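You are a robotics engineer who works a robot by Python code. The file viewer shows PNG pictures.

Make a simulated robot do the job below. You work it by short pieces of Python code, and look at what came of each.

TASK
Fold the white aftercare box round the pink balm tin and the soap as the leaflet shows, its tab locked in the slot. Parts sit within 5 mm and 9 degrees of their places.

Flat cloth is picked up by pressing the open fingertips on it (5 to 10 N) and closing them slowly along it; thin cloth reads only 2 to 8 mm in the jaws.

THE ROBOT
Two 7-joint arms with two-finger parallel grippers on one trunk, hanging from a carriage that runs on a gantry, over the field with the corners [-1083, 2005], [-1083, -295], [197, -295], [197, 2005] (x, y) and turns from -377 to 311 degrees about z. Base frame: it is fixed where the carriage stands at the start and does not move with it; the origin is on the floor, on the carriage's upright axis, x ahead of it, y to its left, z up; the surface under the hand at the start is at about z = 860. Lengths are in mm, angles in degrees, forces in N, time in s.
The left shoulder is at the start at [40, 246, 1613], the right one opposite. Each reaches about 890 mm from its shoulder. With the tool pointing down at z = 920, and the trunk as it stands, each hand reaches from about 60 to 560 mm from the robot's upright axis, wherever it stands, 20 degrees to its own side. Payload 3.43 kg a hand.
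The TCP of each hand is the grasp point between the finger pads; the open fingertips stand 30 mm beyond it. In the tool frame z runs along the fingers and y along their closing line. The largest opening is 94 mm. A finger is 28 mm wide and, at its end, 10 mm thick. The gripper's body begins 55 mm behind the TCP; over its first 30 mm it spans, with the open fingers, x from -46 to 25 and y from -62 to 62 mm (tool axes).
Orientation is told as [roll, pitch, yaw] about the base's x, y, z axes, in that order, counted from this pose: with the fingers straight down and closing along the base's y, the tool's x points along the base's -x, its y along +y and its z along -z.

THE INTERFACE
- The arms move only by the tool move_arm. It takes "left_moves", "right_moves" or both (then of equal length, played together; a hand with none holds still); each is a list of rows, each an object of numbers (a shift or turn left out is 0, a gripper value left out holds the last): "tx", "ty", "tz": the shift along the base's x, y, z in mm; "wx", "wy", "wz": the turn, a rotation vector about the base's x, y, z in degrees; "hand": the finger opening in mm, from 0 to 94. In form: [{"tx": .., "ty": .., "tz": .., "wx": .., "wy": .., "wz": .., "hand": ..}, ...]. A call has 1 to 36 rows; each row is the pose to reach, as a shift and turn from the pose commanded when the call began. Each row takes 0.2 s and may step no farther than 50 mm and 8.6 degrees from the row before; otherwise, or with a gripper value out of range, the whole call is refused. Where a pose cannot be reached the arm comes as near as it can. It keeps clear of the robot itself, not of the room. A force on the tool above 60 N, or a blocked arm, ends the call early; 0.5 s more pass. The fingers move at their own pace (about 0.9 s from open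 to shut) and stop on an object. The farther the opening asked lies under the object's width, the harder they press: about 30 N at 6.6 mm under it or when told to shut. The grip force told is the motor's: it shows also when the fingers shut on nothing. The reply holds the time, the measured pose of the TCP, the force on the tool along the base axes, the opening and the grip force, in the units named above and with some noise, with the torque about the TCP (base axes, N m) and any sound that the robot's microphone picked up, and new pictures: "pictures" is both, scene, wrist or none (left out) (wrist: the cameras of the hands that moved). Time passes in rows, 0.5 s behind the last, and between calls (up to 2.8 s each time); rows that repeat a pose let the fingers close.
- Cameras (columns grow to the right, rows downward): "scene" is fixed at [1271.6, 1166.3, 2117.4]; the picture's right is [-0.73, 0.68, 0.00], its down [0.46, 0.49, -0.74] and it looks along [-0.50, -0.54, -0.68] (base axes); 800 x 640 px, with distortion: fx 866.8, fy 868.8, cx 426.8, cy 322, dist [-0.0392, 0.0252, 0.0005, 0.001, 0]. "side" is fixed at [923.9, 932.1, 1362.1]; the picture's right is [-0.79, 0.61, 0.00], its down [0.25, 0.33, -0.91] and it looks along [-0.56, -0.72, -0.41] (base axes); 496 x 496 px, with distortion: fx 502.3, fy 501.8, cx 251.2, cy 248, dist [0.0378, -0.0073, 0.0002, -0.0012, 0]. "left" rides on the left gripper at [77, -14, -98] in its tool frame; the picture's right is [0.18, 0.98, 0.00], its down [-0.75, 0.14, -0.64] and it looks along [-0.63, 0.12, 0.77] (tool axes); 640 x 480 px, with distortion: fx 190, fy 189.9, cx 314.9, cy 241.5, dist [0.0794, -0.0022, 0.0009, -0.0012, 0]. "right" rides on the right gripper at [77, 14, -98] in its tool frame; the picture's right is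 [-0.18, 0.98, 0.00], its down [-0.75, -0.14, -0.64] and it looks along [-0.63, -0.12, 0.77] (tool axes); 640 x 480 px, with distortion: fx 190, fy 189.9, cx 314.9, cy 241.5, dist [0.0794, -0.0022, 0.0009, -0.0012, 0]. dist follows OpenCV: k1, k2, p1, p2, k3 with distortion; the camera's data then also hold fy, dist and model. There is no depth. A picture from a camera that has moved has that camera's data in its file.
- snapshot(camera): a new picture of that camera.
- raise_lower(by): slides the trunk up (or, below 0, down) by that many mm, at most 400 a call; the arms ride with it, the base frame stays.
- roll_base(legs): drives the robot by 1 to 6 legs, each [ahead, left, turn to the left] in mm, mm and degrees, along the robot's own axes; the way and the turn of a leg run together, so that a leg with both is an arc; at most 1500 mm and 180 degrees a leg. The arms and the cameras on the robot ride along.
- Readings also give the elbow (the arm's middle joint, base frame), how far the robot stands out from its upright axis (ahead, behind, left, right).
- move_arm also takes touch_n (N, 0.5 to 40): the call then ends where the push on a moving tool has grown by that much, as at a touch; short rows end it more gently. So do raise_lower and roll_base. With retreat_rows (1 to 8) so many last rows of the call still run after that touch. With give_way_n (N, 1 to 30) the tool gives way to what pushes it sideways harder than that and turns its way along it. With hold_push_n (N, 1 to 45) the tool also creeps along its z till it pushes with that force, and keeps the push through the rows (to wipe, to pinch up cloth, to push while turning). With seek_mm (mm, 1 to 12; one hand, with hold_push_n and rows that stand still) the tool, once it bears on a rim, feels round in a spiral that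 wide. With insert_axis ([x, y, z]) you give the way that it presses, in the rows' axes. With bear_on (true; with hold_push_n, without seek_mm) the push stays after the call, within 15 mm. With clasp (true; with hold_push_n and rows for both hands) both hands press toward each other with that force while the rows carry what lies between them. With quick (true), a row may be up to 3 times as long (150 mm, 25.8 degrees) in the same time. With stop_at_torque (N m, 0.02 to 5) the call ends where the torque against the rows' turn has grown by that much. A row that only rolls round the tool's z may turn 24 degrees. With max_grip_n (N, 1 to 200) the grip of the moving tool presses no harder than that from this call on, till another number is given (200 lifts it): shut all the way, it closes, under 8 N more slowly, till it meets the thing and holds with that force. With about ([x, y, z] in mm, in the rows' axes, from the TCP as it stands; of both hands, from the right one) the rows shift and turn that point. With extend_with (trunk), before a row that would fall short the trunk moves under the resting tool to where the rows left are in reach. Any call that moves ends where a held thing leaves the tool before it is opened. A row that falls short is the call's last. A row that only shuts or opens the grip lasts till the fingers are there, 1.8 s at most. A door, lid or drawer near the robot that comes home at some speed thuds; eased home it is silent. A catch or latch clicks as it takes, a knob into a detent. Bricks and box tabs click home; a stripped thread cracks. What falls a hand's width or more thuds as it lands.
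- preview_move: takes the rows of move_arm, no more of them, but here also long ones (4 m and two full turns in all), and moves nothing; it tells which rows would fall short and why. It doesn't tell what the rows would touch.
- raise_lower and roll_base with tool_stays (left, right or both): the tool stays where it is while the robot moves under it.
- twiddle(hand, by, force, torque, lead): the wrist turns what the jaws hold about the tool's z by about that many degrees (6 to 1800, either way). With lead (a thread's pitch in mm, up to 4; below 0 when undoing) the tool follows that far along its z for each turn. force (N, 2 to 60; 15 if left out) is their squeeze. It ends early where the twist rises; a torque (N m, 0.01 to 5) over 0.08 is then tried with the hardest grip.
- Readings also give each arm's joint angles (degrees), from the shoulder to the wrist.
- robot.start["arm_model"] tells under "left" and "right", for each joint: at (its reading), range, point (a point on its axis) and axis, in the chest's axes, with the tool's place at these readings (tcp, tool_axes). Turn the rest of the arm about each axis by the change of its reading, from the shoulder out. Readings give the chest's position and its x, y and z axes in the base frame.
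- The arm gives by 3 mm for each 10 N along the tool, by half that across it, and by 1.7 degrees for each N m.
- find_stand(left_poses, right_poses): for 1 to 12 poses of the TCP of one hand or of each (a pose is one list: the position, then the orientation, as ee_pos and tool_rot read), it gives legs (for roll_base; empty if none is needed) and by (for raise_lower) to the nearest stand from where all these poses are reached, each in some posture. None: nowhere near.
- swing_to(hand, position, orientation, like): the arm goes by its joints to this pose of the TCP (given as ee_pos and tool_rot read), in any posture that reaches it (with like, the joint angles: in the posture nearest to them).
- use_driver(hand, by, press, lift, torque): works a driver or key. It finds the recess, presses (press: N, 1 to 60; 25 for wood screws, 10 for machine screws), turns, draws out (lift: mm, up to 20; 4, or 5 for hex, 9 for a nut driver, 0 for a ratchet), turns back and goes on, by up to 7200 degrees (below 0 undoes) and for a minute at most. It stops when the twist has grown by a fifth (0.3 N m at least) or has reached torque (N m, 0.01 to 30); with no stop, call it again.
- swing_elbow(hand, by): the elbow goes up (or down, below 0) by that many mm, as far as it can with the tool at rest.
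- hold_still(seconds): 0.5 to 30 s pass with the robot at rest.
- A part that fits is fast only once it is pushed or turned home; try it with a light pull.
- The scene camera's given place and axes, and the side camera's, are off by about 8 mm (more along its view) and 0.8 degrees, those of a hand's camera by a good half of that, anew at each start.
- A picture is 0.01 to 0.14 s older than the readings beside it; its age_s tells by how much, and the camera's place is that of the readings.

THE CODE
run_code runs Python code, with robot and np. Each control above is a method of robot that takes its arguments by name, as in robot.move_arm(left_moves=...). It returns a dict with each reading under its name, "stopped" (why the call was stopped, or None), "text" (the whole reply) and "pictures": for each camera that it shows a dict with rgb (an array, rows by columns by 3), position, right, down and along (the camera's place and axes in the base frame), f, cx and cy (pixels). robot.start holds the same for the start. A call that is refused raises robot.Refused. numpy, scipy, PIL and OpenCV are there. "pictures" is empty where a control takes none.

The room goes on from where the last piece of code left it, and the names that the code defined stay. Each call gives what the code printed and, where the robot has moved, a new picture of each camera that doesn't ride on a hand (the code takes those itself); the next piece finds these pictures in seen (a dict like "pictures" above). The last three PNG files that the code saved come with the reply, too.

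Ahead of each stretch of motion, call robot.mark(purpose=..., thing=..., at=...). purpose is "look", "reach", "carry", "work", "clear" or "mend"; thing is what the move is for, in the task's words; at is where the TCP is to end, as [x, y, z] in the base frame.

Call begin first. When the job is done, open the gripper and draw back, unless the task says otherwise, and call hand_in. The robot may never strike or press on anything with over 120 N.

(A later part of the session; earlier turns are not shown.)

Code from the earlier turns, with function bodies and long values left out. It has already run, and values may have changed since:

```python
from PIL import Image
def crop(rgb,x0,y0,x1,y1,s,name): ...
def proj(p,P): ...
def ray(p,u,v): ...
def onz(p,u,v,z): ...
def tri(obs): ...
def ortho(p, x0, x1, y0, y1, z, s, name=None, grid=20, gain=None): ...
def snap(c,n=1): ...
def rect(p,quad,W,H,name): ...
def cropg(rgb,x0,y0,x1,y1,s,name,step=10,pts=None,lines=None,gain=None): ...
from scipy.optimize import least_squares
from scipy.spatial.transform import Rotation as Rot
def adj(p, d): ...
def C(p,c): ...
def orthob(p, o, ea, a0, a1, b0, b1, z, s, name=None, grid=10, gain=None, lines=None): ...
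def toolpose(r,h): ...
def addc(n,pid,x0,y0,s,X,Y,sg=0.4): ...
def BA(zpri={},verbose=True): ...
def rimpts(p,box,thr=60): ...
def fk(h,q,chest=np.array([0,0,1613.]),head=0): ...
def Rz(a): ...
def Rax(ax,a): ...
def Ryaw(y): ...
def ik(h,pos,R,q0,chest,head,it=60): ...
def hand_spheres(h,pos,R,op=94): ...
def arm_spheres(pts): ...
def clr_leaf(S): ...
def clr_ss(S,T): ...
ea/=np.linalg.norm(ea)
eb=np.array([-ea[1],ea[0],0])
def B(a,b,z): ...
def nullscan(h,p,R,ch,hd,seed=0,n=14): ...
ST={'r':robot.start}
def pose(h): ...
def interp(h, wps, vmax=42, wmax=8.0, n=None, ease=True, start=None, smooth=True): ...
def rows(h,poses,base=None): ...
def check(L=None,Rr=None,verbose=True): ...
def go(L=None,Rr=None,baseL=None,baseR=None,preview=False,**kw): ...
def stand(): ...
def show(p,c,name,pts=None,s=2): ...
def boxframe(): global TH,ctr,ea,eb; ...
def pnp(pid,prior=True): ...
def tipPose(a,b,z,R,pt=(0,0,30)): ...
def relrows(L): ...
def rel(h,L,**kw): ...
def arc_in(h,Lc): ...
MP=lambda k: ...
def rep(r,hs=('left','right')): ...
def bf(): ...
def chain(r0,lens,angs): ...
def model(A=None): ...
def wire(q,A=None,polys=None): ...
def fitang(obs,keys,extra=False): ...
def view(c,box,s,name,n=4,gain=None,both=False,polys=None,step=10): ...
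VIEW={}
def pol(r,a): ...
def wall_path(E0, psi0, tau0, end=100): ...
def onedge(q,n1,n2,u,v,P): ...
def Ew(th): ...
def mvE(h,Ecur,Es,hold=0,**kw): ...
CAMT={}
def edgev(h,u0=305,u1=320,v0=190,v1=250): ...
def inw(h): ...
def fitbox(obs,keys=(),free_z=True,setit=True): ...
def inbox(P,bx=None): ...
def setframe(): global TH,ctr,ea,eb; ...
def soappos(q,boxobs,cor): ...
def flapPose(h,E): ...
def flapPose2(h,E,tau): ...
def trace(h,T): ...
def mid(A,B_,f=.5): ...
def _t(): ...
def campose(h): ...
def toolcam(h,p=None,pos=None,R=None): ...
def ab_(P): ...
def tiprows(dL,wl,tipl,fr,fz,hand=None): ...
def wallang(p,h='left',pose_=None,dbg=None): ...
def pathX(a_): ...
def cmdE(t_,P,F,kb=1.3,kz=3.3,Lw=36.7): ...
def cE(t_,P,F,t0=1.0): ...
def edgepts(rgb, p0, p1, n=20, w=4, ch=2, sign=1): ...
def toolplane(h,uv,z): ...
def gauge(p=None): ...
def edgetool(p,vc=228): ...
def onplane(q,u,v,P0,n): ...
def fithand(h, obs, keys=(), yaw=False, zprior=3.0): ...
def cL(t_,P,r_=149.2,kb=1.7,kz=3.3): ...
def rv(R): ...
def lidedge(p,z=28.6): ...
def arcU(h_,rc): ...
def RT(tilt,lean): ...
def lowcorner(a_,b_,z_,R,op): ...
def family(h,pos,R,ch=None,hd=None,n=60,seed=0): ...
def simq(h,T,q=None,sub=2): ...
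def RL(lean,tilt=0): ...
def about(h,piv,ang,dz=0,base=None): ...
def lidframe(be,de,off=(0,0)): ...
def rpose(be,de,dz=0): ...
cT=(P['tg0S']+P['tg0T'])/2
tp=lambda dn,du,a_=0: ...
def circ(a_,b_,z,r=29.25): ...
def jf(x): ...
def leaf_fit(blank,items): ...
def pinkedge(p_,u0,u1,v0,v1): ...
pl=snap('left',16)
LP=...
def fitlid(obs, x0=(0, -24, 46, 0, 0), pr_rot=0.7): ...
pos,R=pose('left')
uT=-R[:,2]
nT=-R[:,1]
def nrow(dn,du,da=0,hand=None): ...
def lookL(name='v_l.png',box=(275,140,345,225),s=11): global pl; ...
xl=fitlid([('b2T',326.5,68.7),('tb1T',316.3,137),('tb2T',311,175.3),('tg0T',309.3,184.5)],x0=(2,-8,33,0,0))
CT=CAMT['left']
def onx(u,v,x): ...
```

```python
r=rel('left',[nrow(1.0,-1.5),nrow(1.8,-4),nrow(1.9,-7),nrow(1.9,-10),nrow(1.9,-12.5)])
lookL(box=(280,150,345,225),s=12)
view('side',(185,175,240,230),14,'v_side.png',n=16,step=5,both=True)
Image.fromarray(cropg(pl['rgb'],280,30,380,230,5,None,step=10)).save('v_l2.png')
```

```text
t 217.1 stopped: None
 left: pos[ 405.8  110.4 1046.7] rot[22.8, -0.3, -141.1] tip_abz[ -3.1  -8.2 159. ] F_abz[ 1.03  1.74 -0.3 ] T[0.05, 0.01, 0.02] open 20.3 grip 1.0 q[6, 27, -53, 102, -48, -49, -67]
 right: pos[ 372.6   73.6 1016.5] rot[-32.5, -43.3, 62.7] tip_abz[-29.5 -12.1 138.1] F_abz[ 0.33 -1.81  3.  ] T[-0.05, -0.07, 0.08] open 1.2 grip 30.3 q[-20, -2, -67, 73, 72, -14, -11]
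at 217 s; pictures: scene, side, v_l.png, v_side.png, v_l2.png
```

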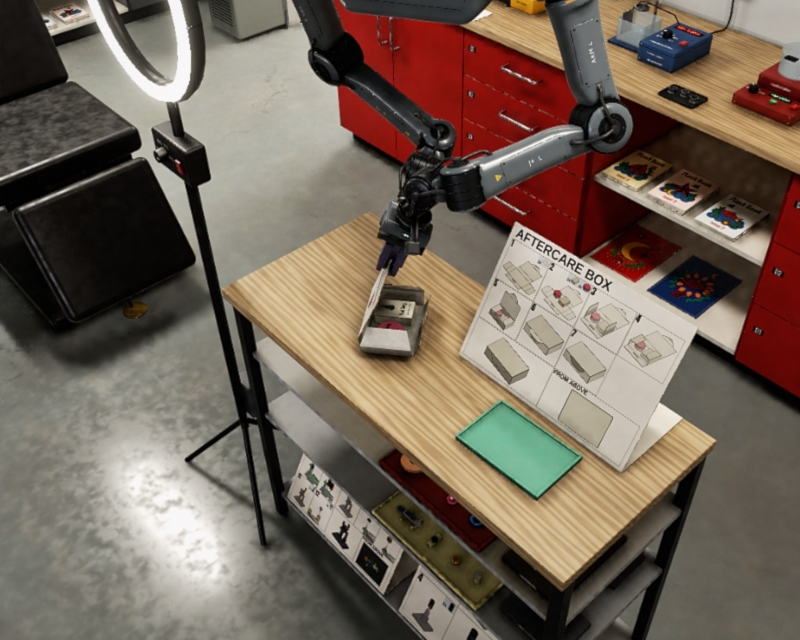

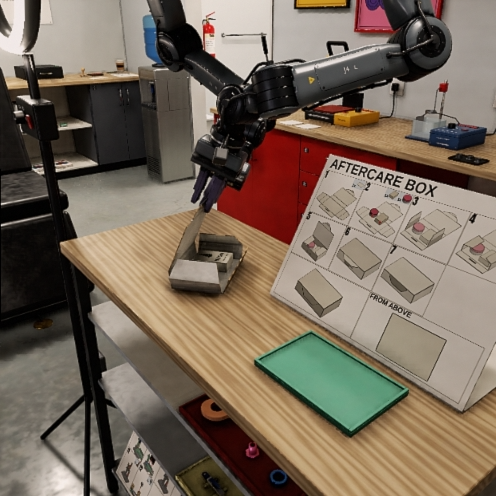

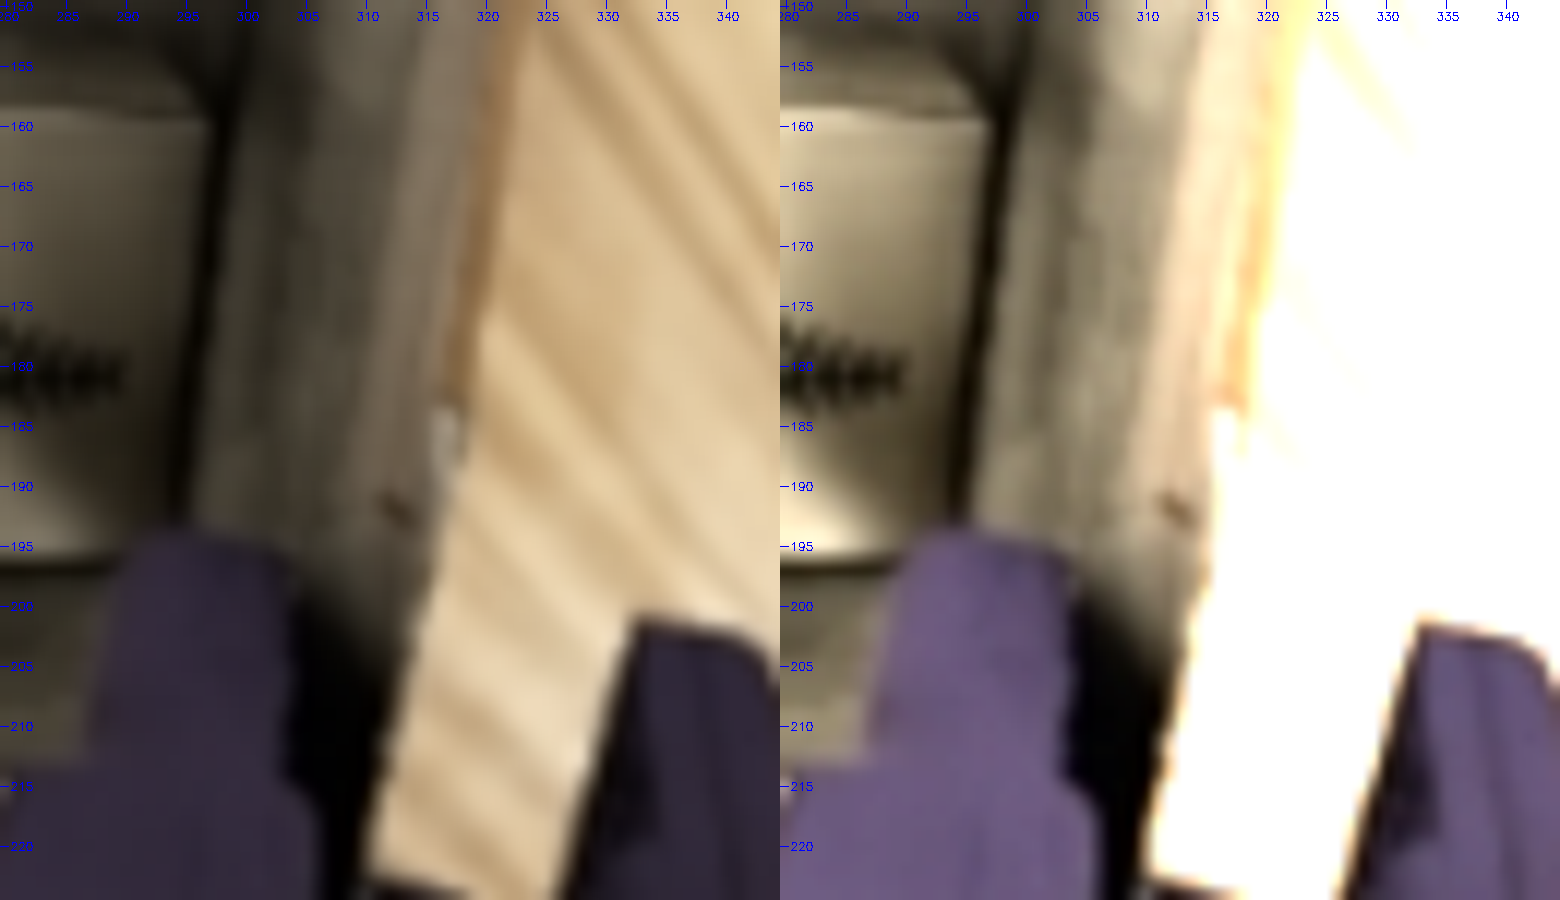

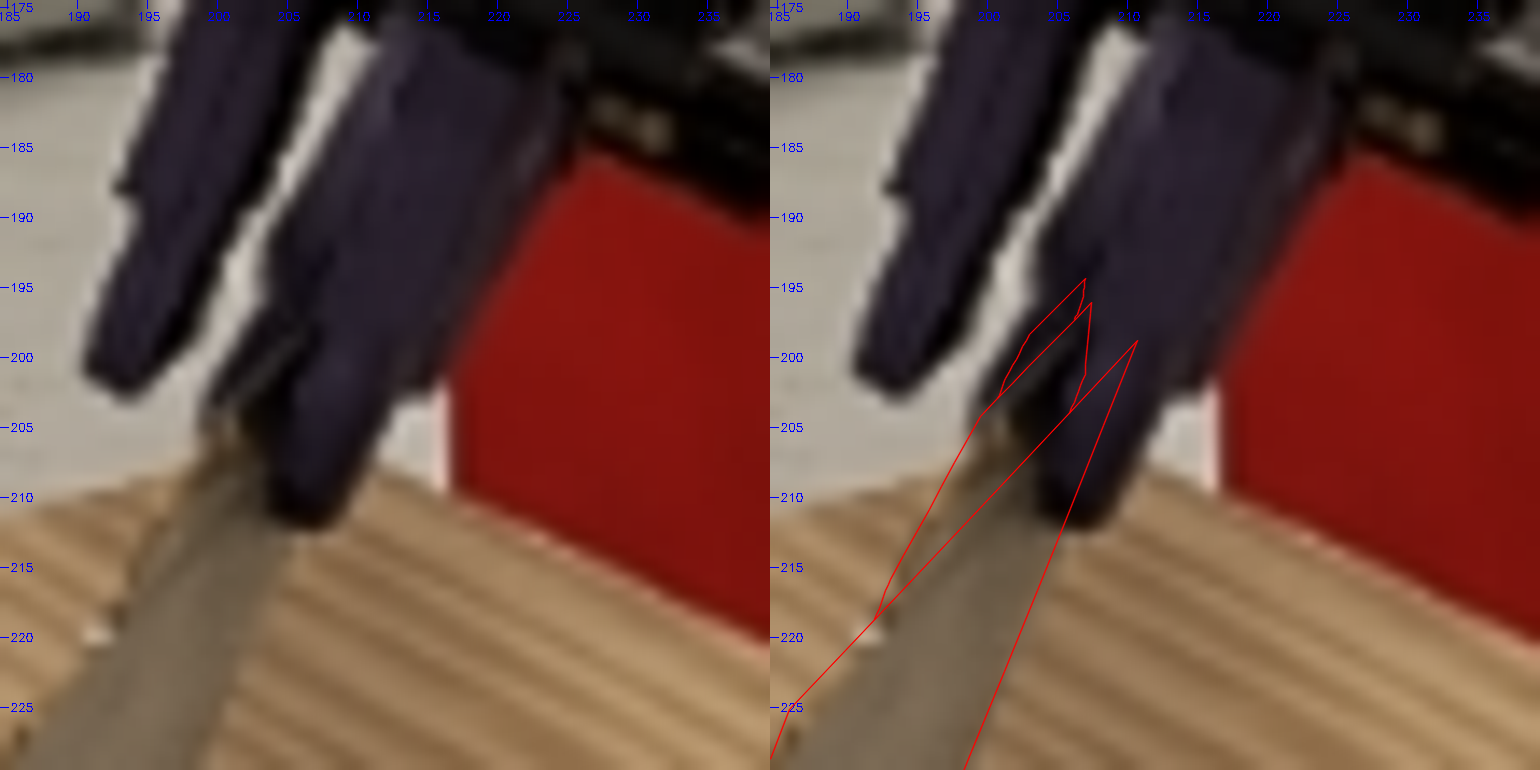

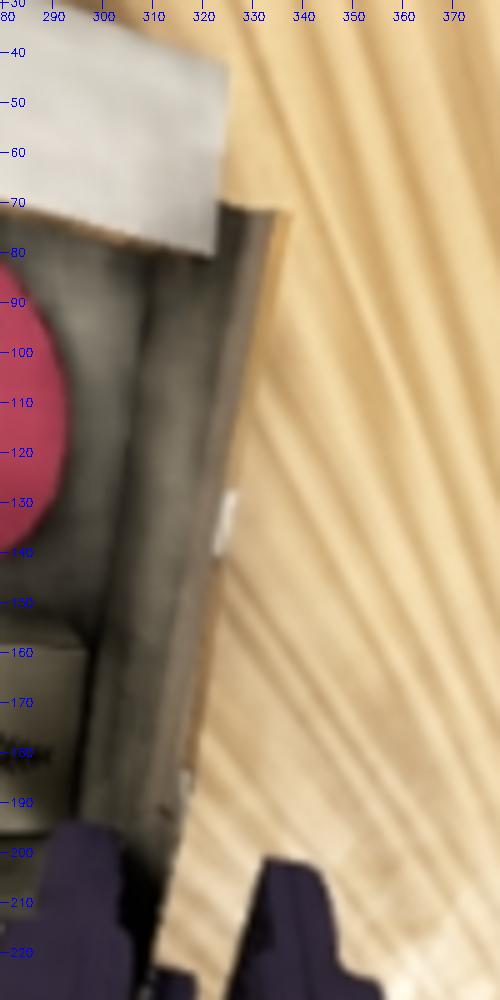

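```python
xl=fitlid([('b2T',336,71.7),('tb1T',323.7,141.3),('tb2T',316.9,183.3),('tg0T',315.5,193.8)],x0=(2,-3,22,0,0))
for nm,u,v,a_ in(('base',314,193.2,18),('knee',311.3,190.8,18)):
    print(nm,onx(u,v,xl[0]+a_).round(1))
def tongue_line(xl,al,Lg=9.5):
    o=np.array([xl[0],xl[1]-.65,xl[2]]); d=np.array([0,-np.sin(np.radians(al)),-np.cos(np.radians(al))]); e=np.array([1.,0,0])
    return np.array([proj(CT,o+a_*e+l*d) for a_,l in((18,0),(18,Lg*.48),(13,Lg),(0,Lg))])
for al in(120,135,150): print(al,tongue_line(xl,al).round(1).tolist())
pl=snap('left',32)
Image.fromarray(np.hstack([cropg(pl['rgb'],298,178,324,210,26,None,step=2,gain=(40,130)),cropg(pl['rgb'],298,178,324,210,26,None,step=2,gain=(40,130),lines=[tongue_line(xl,a_) for a_ in(120,135,150)])])).save('v_l.png')
pr=snap('right',8); Image.fromarray(cropg(pr['rgb'],280,185,380,285,9,None,step=5)).save('v_r.png')
```

```text
[ 1.97 -2.87 24.25  0.28 -0.08] sd [0.4 0.3 1.2 0.7 0.4] res [ 0.2 -0.6 -0.7  1.9  0.6 -0.8 -0.2 -0.4]
base [20.  -3.8 24.1]
knee [20.  -5.8 27.1]
120 [[314.4, 193.2], [308.9, 190.7], [302.1, 194.5], [299.6, 209.8]]
135 [[314.4, 193.2], [310.0, 190.3], [304.3, 193.6], [301.7, 208.8]]
150 [[314.4, 193.2], [311.3, 190.1], [307.0, 193.2], [304.3, 208.3]]
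at 217 s; pictures: v_l.png, v_r.png
```

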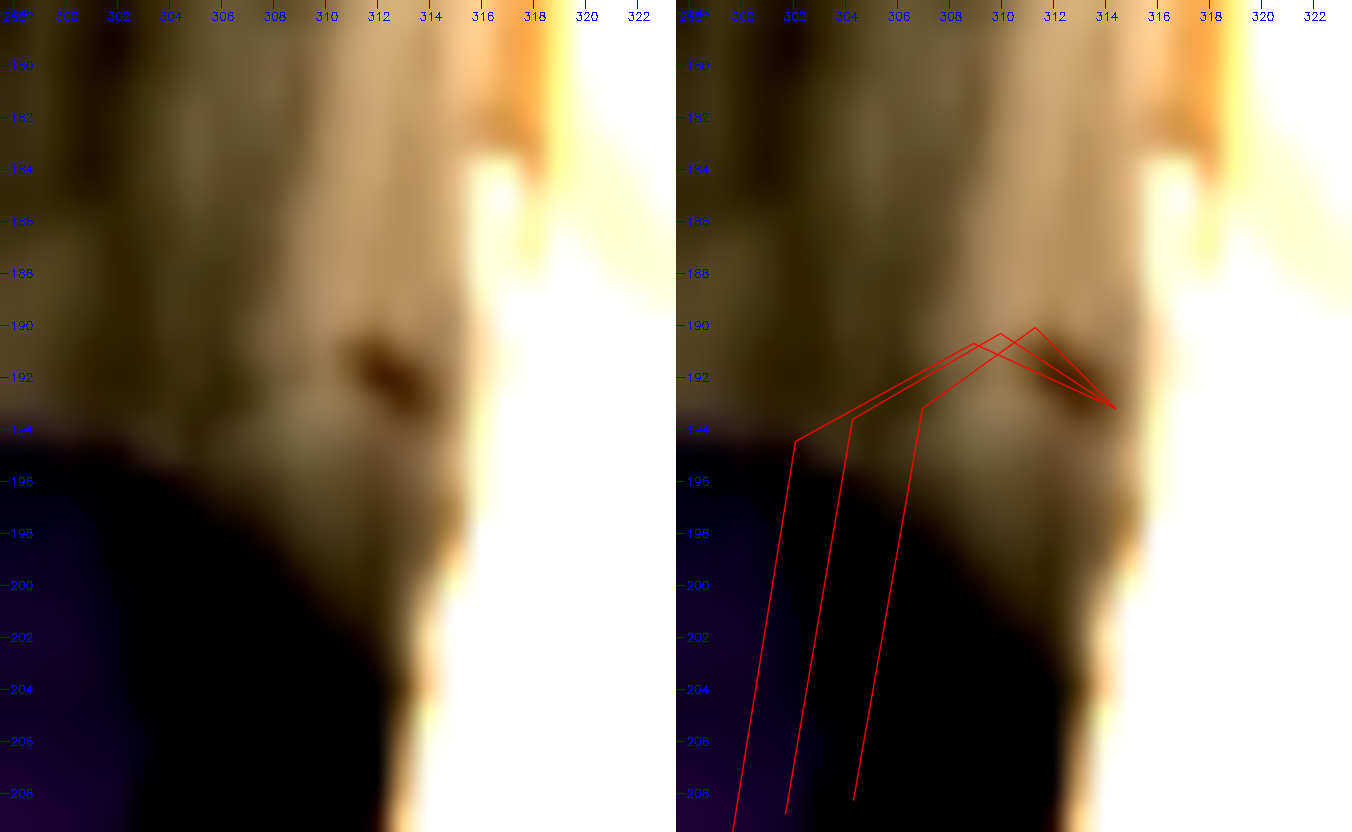

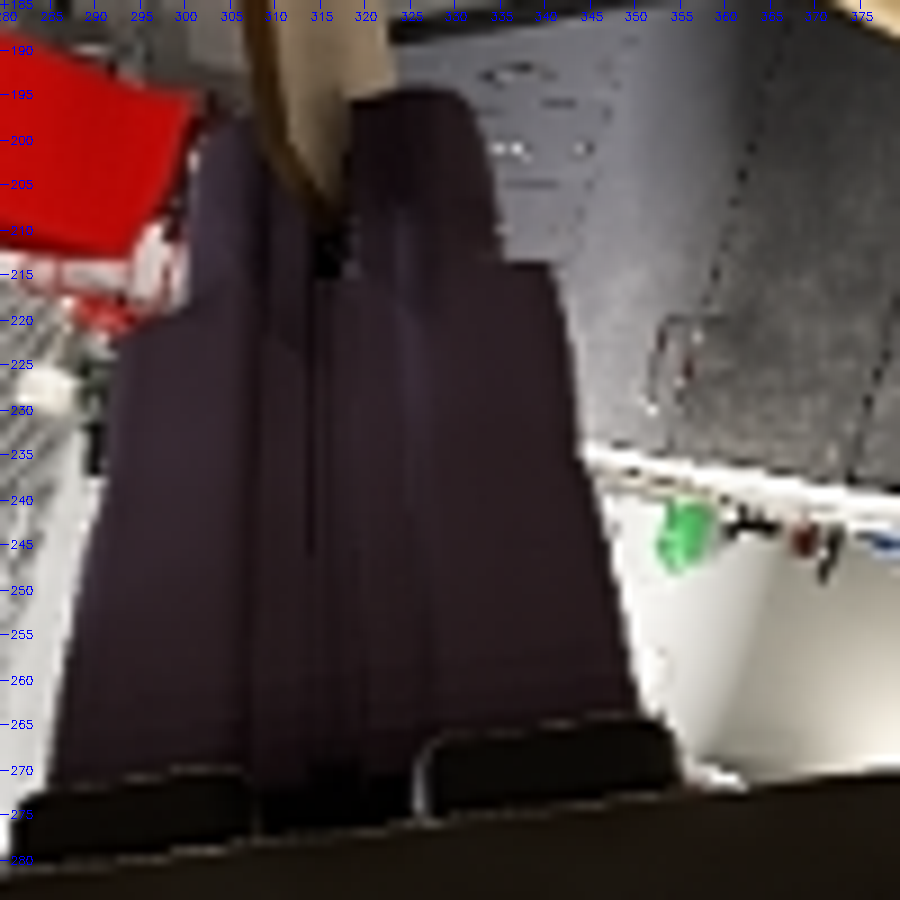

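```python
r=rel('left',[nrow(-0.9,-1.6),nrow(-1.9,-2.8)])
pl=snap('left',32)
Image.fromarray(np.hstack([cropg(pl['rgb'],296,178,322,210,26,None,step=2,gain=(40,130)),cropg(pl['rgb'],290,60,345,200,832/140,None,step=10)[:832]])).save('v_l.png')
```

```text
t 217.9 stopped: None
 left: pos[ 407.6  107.8 1044.4] rot[23.0, -0.5, -141.0] tip_abz[ -3.4 -11.5 156.8] F_abz[-2.18  1.12 -0.2 ] T[0.0, 0.04, -0.01] open 20.3 grip 0.7 q[6, 26, -54, 101, -47, -49, -67]
 right: pos[ 372.5   73.7 1016.7] rot[-32.6, -43.3, 62.5] tip_abz[-29.6 -12.  138.3] F_abz[ 1.11 -1.8   4.3 ] T[-0.05, -0.12, 0.03] open 1.2 grip 29.7 q[-20, -2, -67, 74, 72, -14, -11]
at 218 s; pictures: scene, side, v_l.png
```

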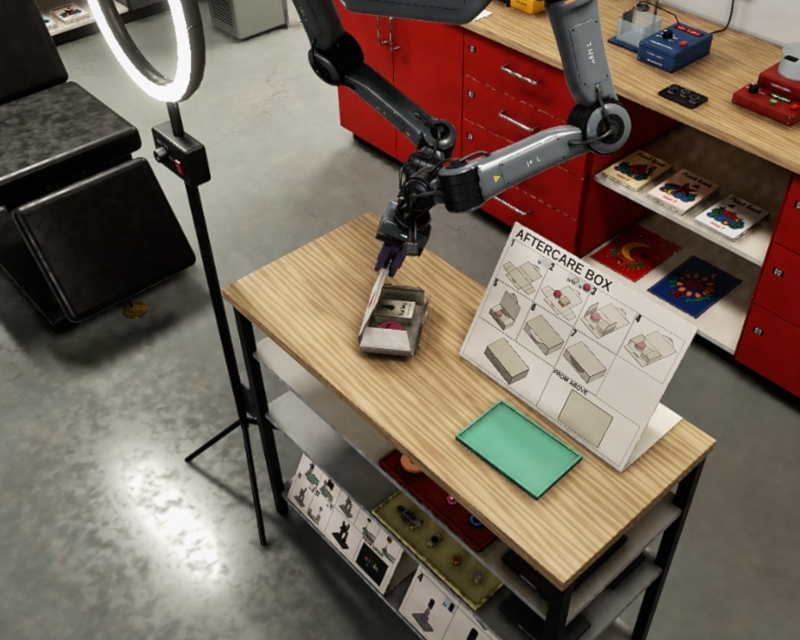

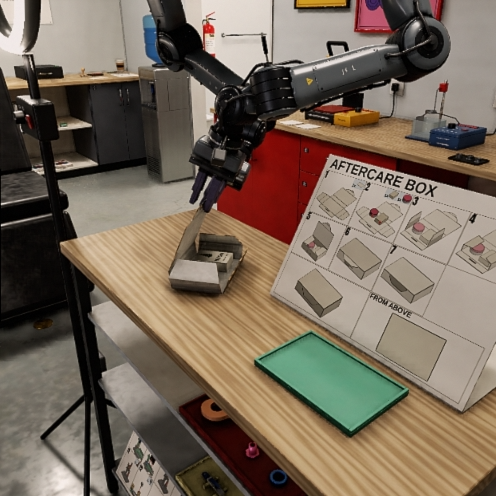

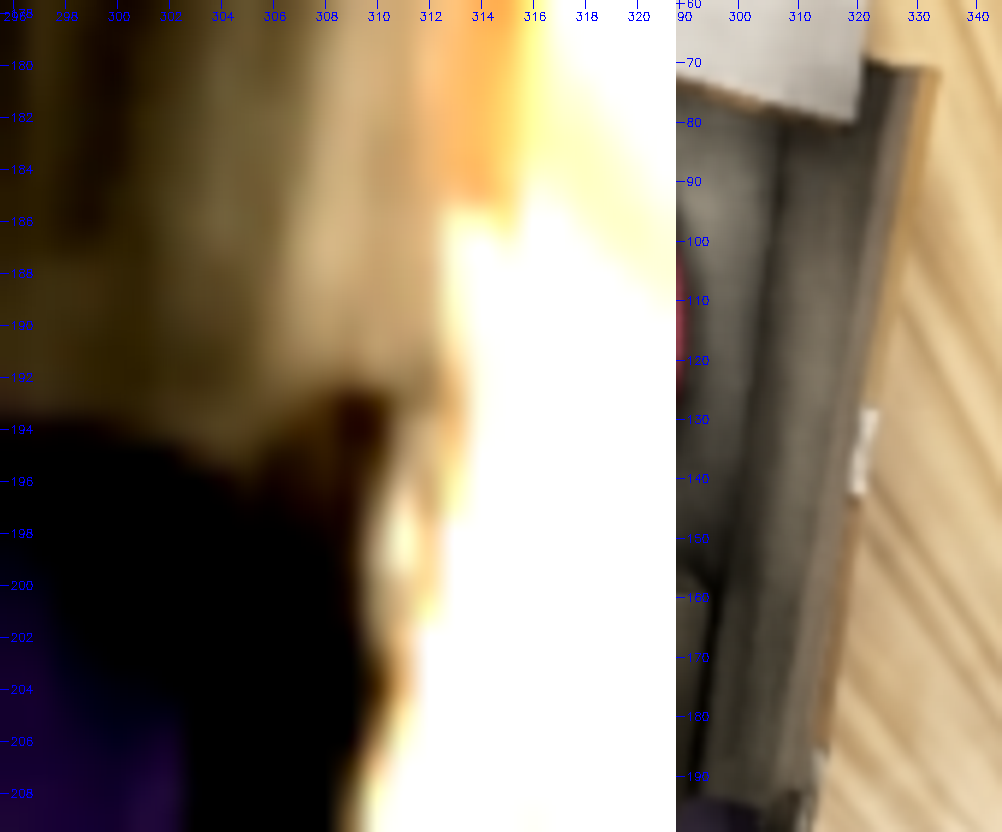

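```python
r=rel('left',[nrow(1.5,0.3),nrow(3.0,1.3),nrow(4.2,2.7),nrow(5.2,4.2),nrow(6.3,5.6),nrow(9,7.5)])
pl=snap('left',32)
Image.fromarray(np.hstack([cropg(pl['rgb'],298,174,334,214,21,None,step=2,gain=(20,150)),cropg(pl['rgb'],295,60,355,200,6,None,step=10)[:840]])).save('v_l.png')
view('side',(185,175,240,230),14,'v_side.png',n=24,step=5,both=True)
```

```text
t 219.5 stopped: None
 left: pos[ 401.4  117.7 1048.4] rot[23.1, -0.4, -141.0] tip_abz[-2.000e+00  1.000e-01  1.608e+02] F_abz[-0.5   0.66 -0.7 ] T[0.02, -0.01, 0.02] open 19.7 grip 0.0 q[5, 28, -53, 103, -48, -48, -66]
 right: pos[ 373.5   73.6 1017.2] rot[-32.5, -43.3, 62.6] tip_abz[-28.9 -12.7 138.8] F_abz[ 0.65 -0.14  3.5 ] T[-0.06, -0.07, 0.0] open 1.2 grip 29.9 q[-20, -2, -67, 73, 72, -14, -11]
at 220 s; pictures: scene, side, v_l.png, v_side.png
```

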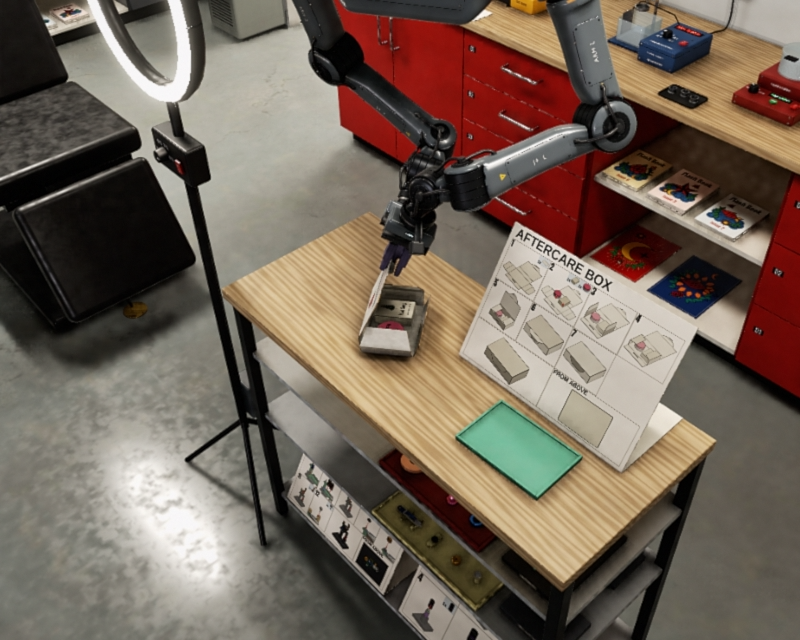

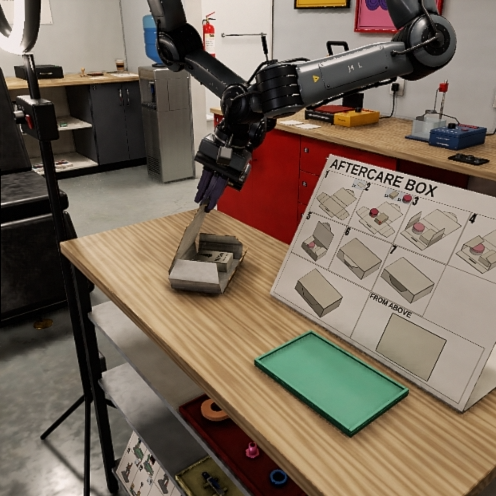

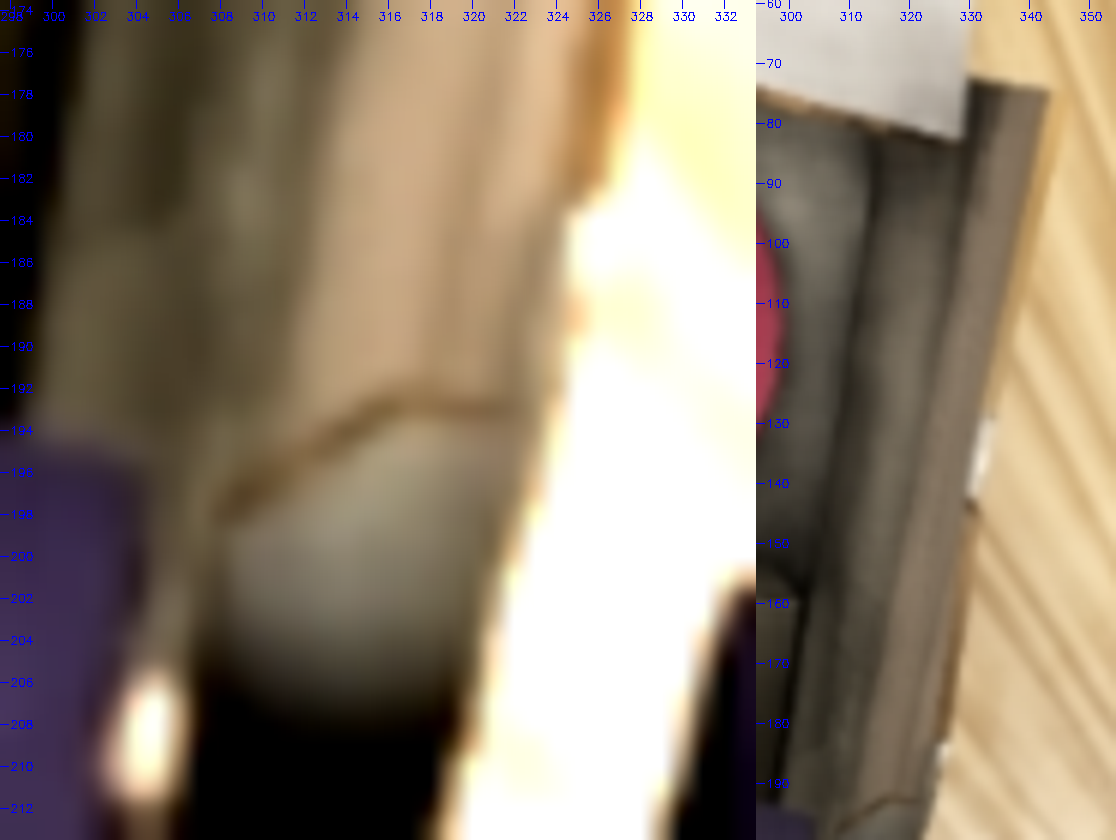

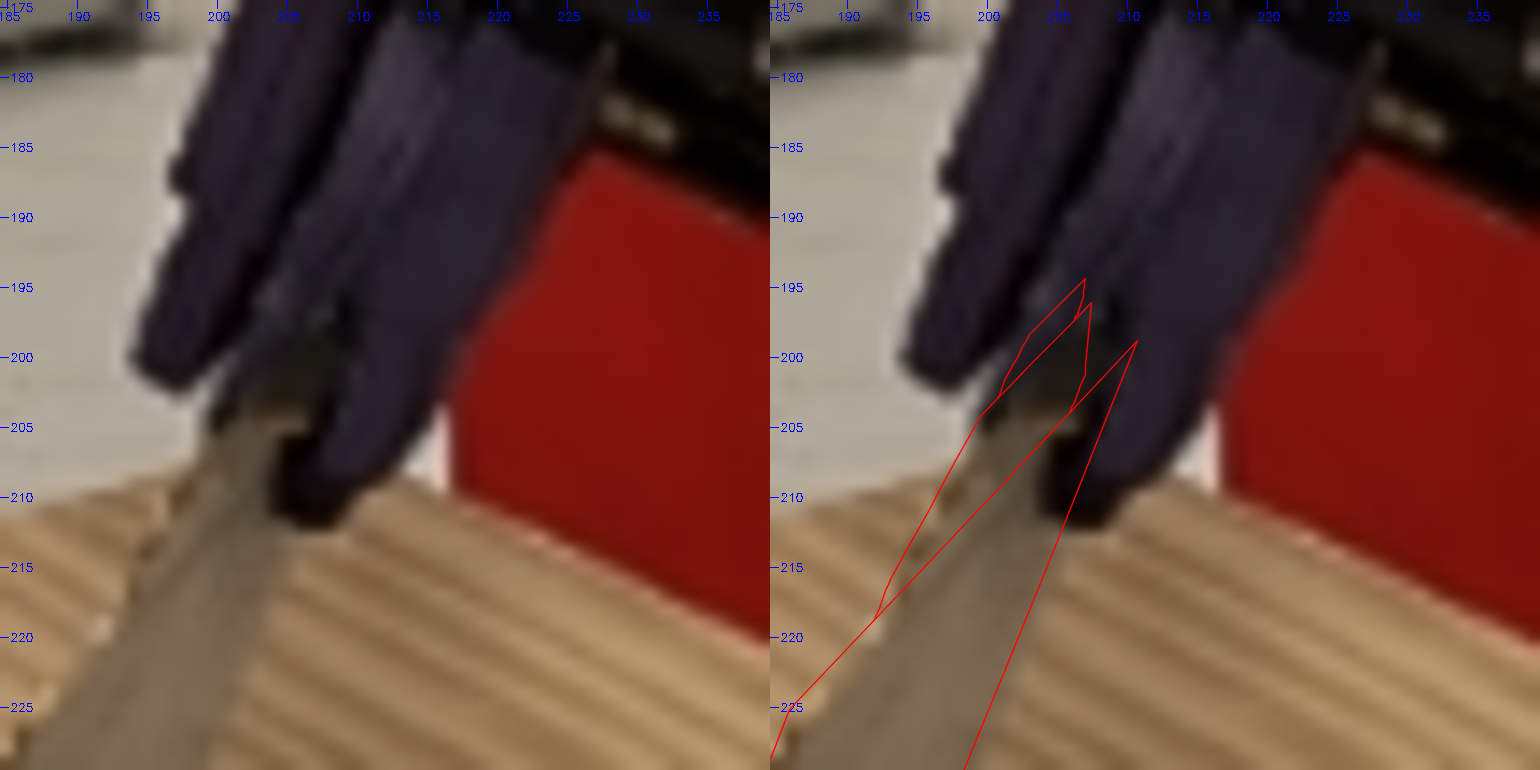

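```python
xl=fitlid([('b2T',344.2,74.6),('tb1T',331.2,143.3),('tb2T',325.6,183),('tg0T',323.6,193.3)],x0=(1,4,27,0,0))
for nm,u,v,a_ in(('base',322.4,193.1,18),('knee',316,192.5,18),('tip13',307.5,198,13),('tip13.7',307.5,198,13.7)):
    print(nm,onx(u,v,xl[0]+a_).round(1))
for al in(75,85,95): print(al,tongue_line(xl,al,10.5).round(1).tolist())
ps_=snap('side',40); pc_=snap('scene',40); qs=C(ps_,'side'); qc=C(pc_,'scene')
pos,R=pose('left')
def tl3(al,Lg=10.5,sh=np.zeros(3)):
    o=np.array([xl[0],xl[1]-.65,xl[2]]); d=np.array([0,-np.sin(np.radians(al)),-np.cos(np.radians(al))]); e=np.array([1.,0,0])
    return [pos+sh+R@(o+a_*e+l*d) for a_,l in((-18,0),(18,0),(18,Lg*.45),(13,Lg),(-13,Lg))]
im1=cropg(ps_['rgb'],194,192,216,214,32,None,step=2,gain=(10,130)); im2=cropg(ps_['rgb'],194,192,216,214,32,None,step=2,gain=(10,130),lines=[np.array([proj(qs,p_) for p_ in tl3(a_)]) for a_ in(70,90,110)])
Image.fromarray(np.hstack([im1,im2])).save('v_side.png')
im1=cropg(pc_['rgb'],378,255,402,279,30,None,step=2,gain=(0,160)); im2=cropg(pc_['rgb'],378,255,402,279,30,None,step=2,gain=(0,160),lines=[np.array([proj(qc,p_) for p_ in tl3(a_)]) for a_ in(70,90,110)])
Image.fromarray(np.hstack([im1,im2])).save('v_scene.png')
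```

```text
[ 1.7   3.37 27.51  0.17 -0.75] sd [0.4 0.4 1.2 0.7 0.4] res [ 0.1 -0.3 -0.4  0.9  0.3 -0.5 -0.1 -0.1]
base [19.7  2.3 27.3]
knee [19.7 -2.3 26.3]
tip13 [14.7 -7.6 25.6]
tip13.7 [15.4 -7.6 24.3]
75 [[322.9, 193.1], [316.3, 192.6], [307.7, 198.6], [304.8, 213.9]]
85 [[322.9, 193.1], [316.0, 192.1], [307.3, 197.3], [304.5, 212.6]]
95 [[322.9, 193.1], [316.1, 191.5], [307.4, 196.2], [304.7, 211.4]]
at 220 s; pictures: v_side.png, v_scene.png
```

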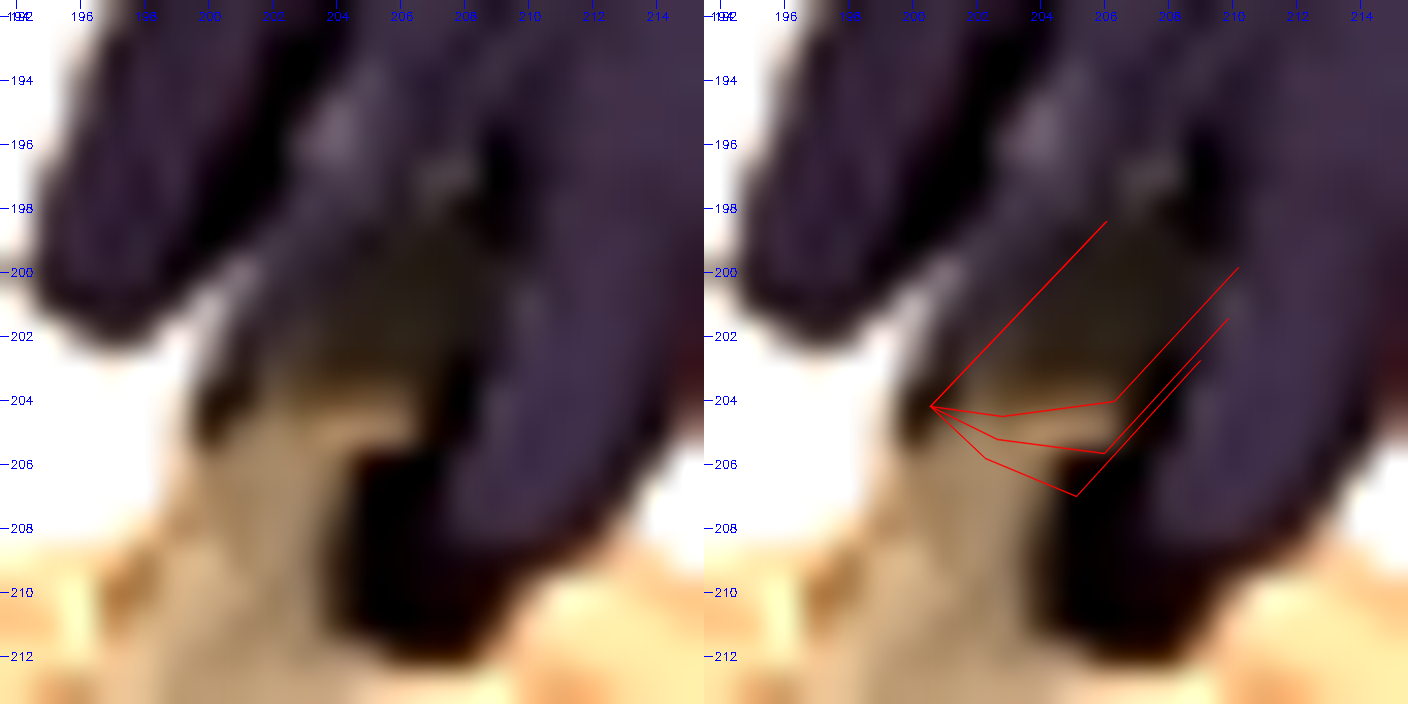

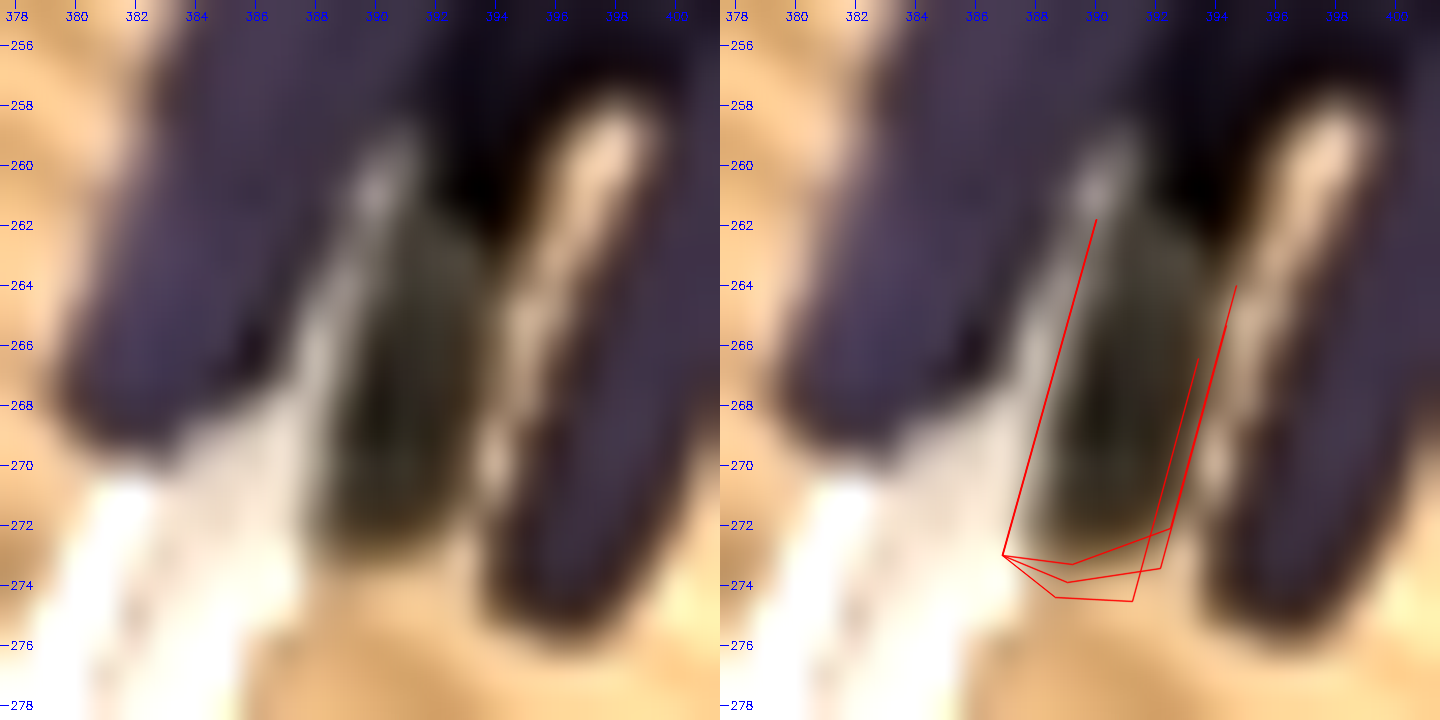

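```python
robot.mark(purpose='work',thing='tongue of the tab',at=[float(v) for v in pose('left')[0]-11*nT-9*uT])
r=rel('left',[nrow(-0.3,6.5),nrow(-4,8),nrow(-6.6,5.5),nrow(-6.8,0),nrow(-7.2,-5),nrow(-8.8,-8),nrow(-10.3,-9),nrow(-11.3,-9.2),nrow(-11.3,-9.2),nrow(-11.3,-9.2)])
pl=snap('left',32)
Image.fromarray(np.hstack([cropg(pl['rgb'],294,178,320,210,26,None,step=2,gain=(20,130)),cropg(pl['rgb'],285,60,340,200,832/140,None,step=10)[:832]])).save('v_l.png')
```

```text
t 221.9 stopped: None
 left: pos[ 409.4  106.  1043.5] rot[23.0, -0.5, -141.0] tip_abz[ -3.2 -14.  155.9] Fm_abz[-0.78  1.4   0.38] T[0.06, 0.03, 0.02] open 20.1 grip 0.4 q[5, 26, -53, 101, -47, -49, -68]
 right: pos[ 373.9   73.2 1017.2] rot[-32.5, -43.4, 62.4] tip_abz[-28.8 -13.3 138.8] Fm_abz[-0.15 -1.13  3.64] T[-0.05, -0.06, 0.0] open 1.2 grip 29.7 q[-20, -2, -67, 73, 72, -14, -11]
at 222 s; pictures: scene, side, v_l.png
```

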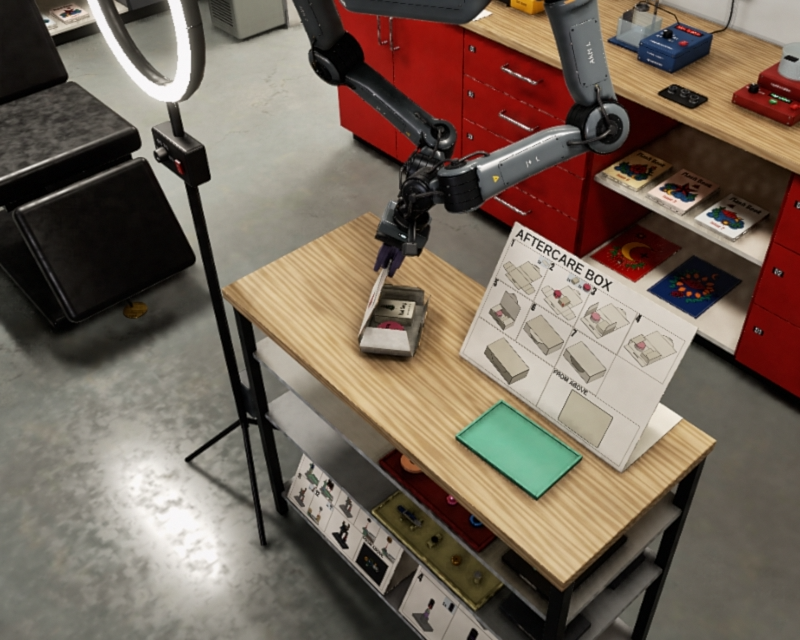

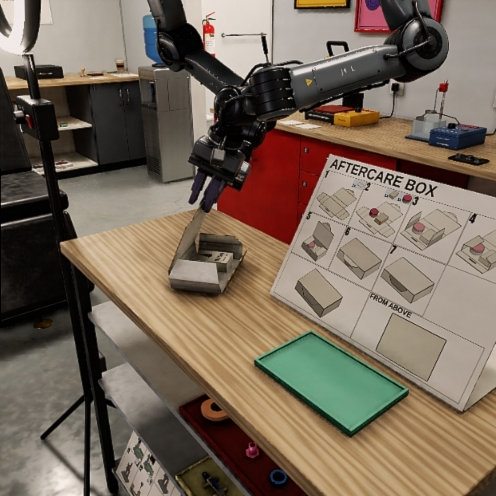

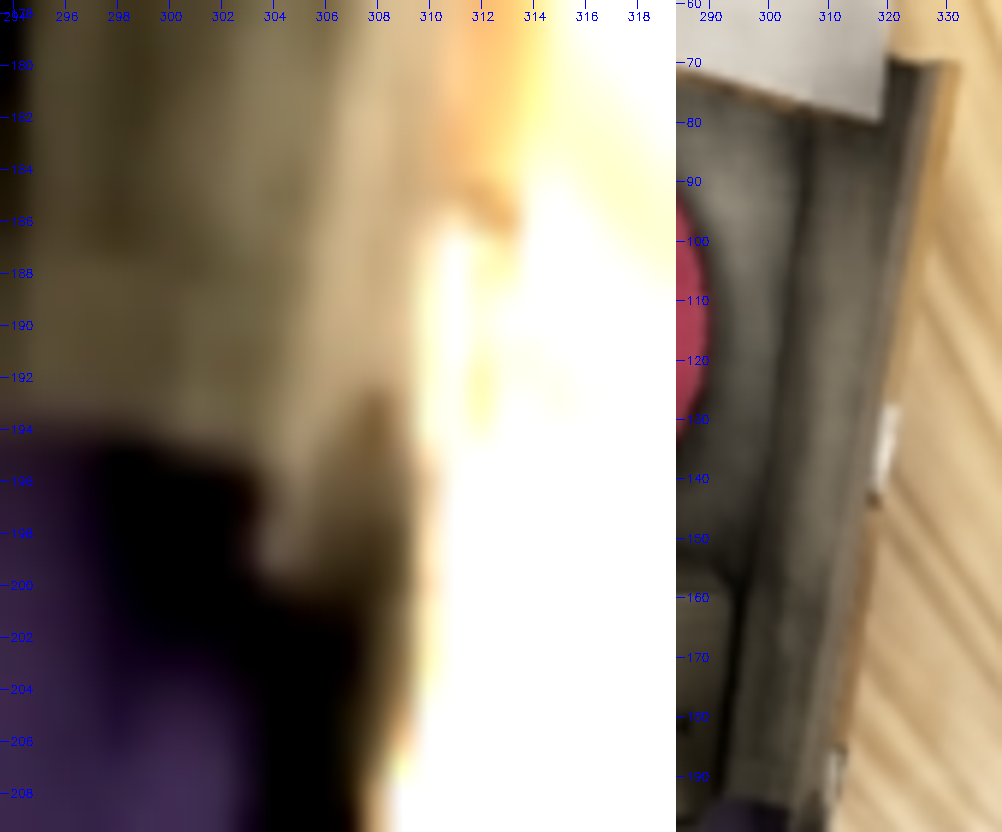

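```python
xl=fitlid([('b2T',331,69.8),('tb1T',318.2,143),('tb2T',311.7,186)],x0=(1,-7,19,0,0))
xl=fitlid([('b2T',332.5,70.8),('tb1T',319.8,143),('tb2T',313.7,185.7)],x0=(1,-7,19,0,0))
print([proj(CT,np.array([13.5,-10.05,z])).round(1) for z in(30,25,20)])
```

```text
[ 1.97 -6.8  18.4   0.27  0.36] sd [0.4 0.4 1.3 0.7 0.4] res [ 0.1 -0.4 -0.3  1.4  0.2 -0.9]
[ 1.79 -5.37 19.93  0.28  0.03] sd [0.4 0.5 1.3 0.7 0.4] res [ 0.1 -0.4 -0.2  1.5  0.1 -1. ]
[array([304.1, 196.1]), array([303.8, 199.3]), array([303.4, 202.7])]
at 222 s; pictures: none, as the robot has not moved
```

```python
r=rel('left',[nrow(-1.3,0),nrow(-2.2,0),nrow(-2.2,0),nrow(-2.2,0),nrow(-2.2,0)])
pl=snap('left',32)
Image.fromarray(np.hstack([cropg(pl['rgb'],294,178,320,210,26,None,step=2,gain=(20,130)),cropg(pl['rgb'],285,60,340,200,832/140,None,step=10)[:832]])).save('v_l.png')
```

```text
t 223.0 stopped: None
 left: pos[ 408.5  105.4 1044.8] rot[22.8, -0.2, -141.0] tip_abz[ -4.1 -13.8 157.1] Fm_abz[ 0.49  2.43 -1.73] T[0.08, 0.04, 0.01] open 20.4 grip 1.6 q[5, 26, -53, 101, -47, -50, -68]
 right: pos[ 374.9   72.4 1017.3] rot[-32.4, -43.3, 62.3] tip_abz[-28.6 -14.5 138.9] Fm_abz[-0.33 -2.68  4.12] T[-0.04, -0.07, -0.04] open 1.2 grip 30.5 q[-20, -2, -67, 73, 72, -14, -11]
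at 223 s; pictures: scene, side, v_l.png
```

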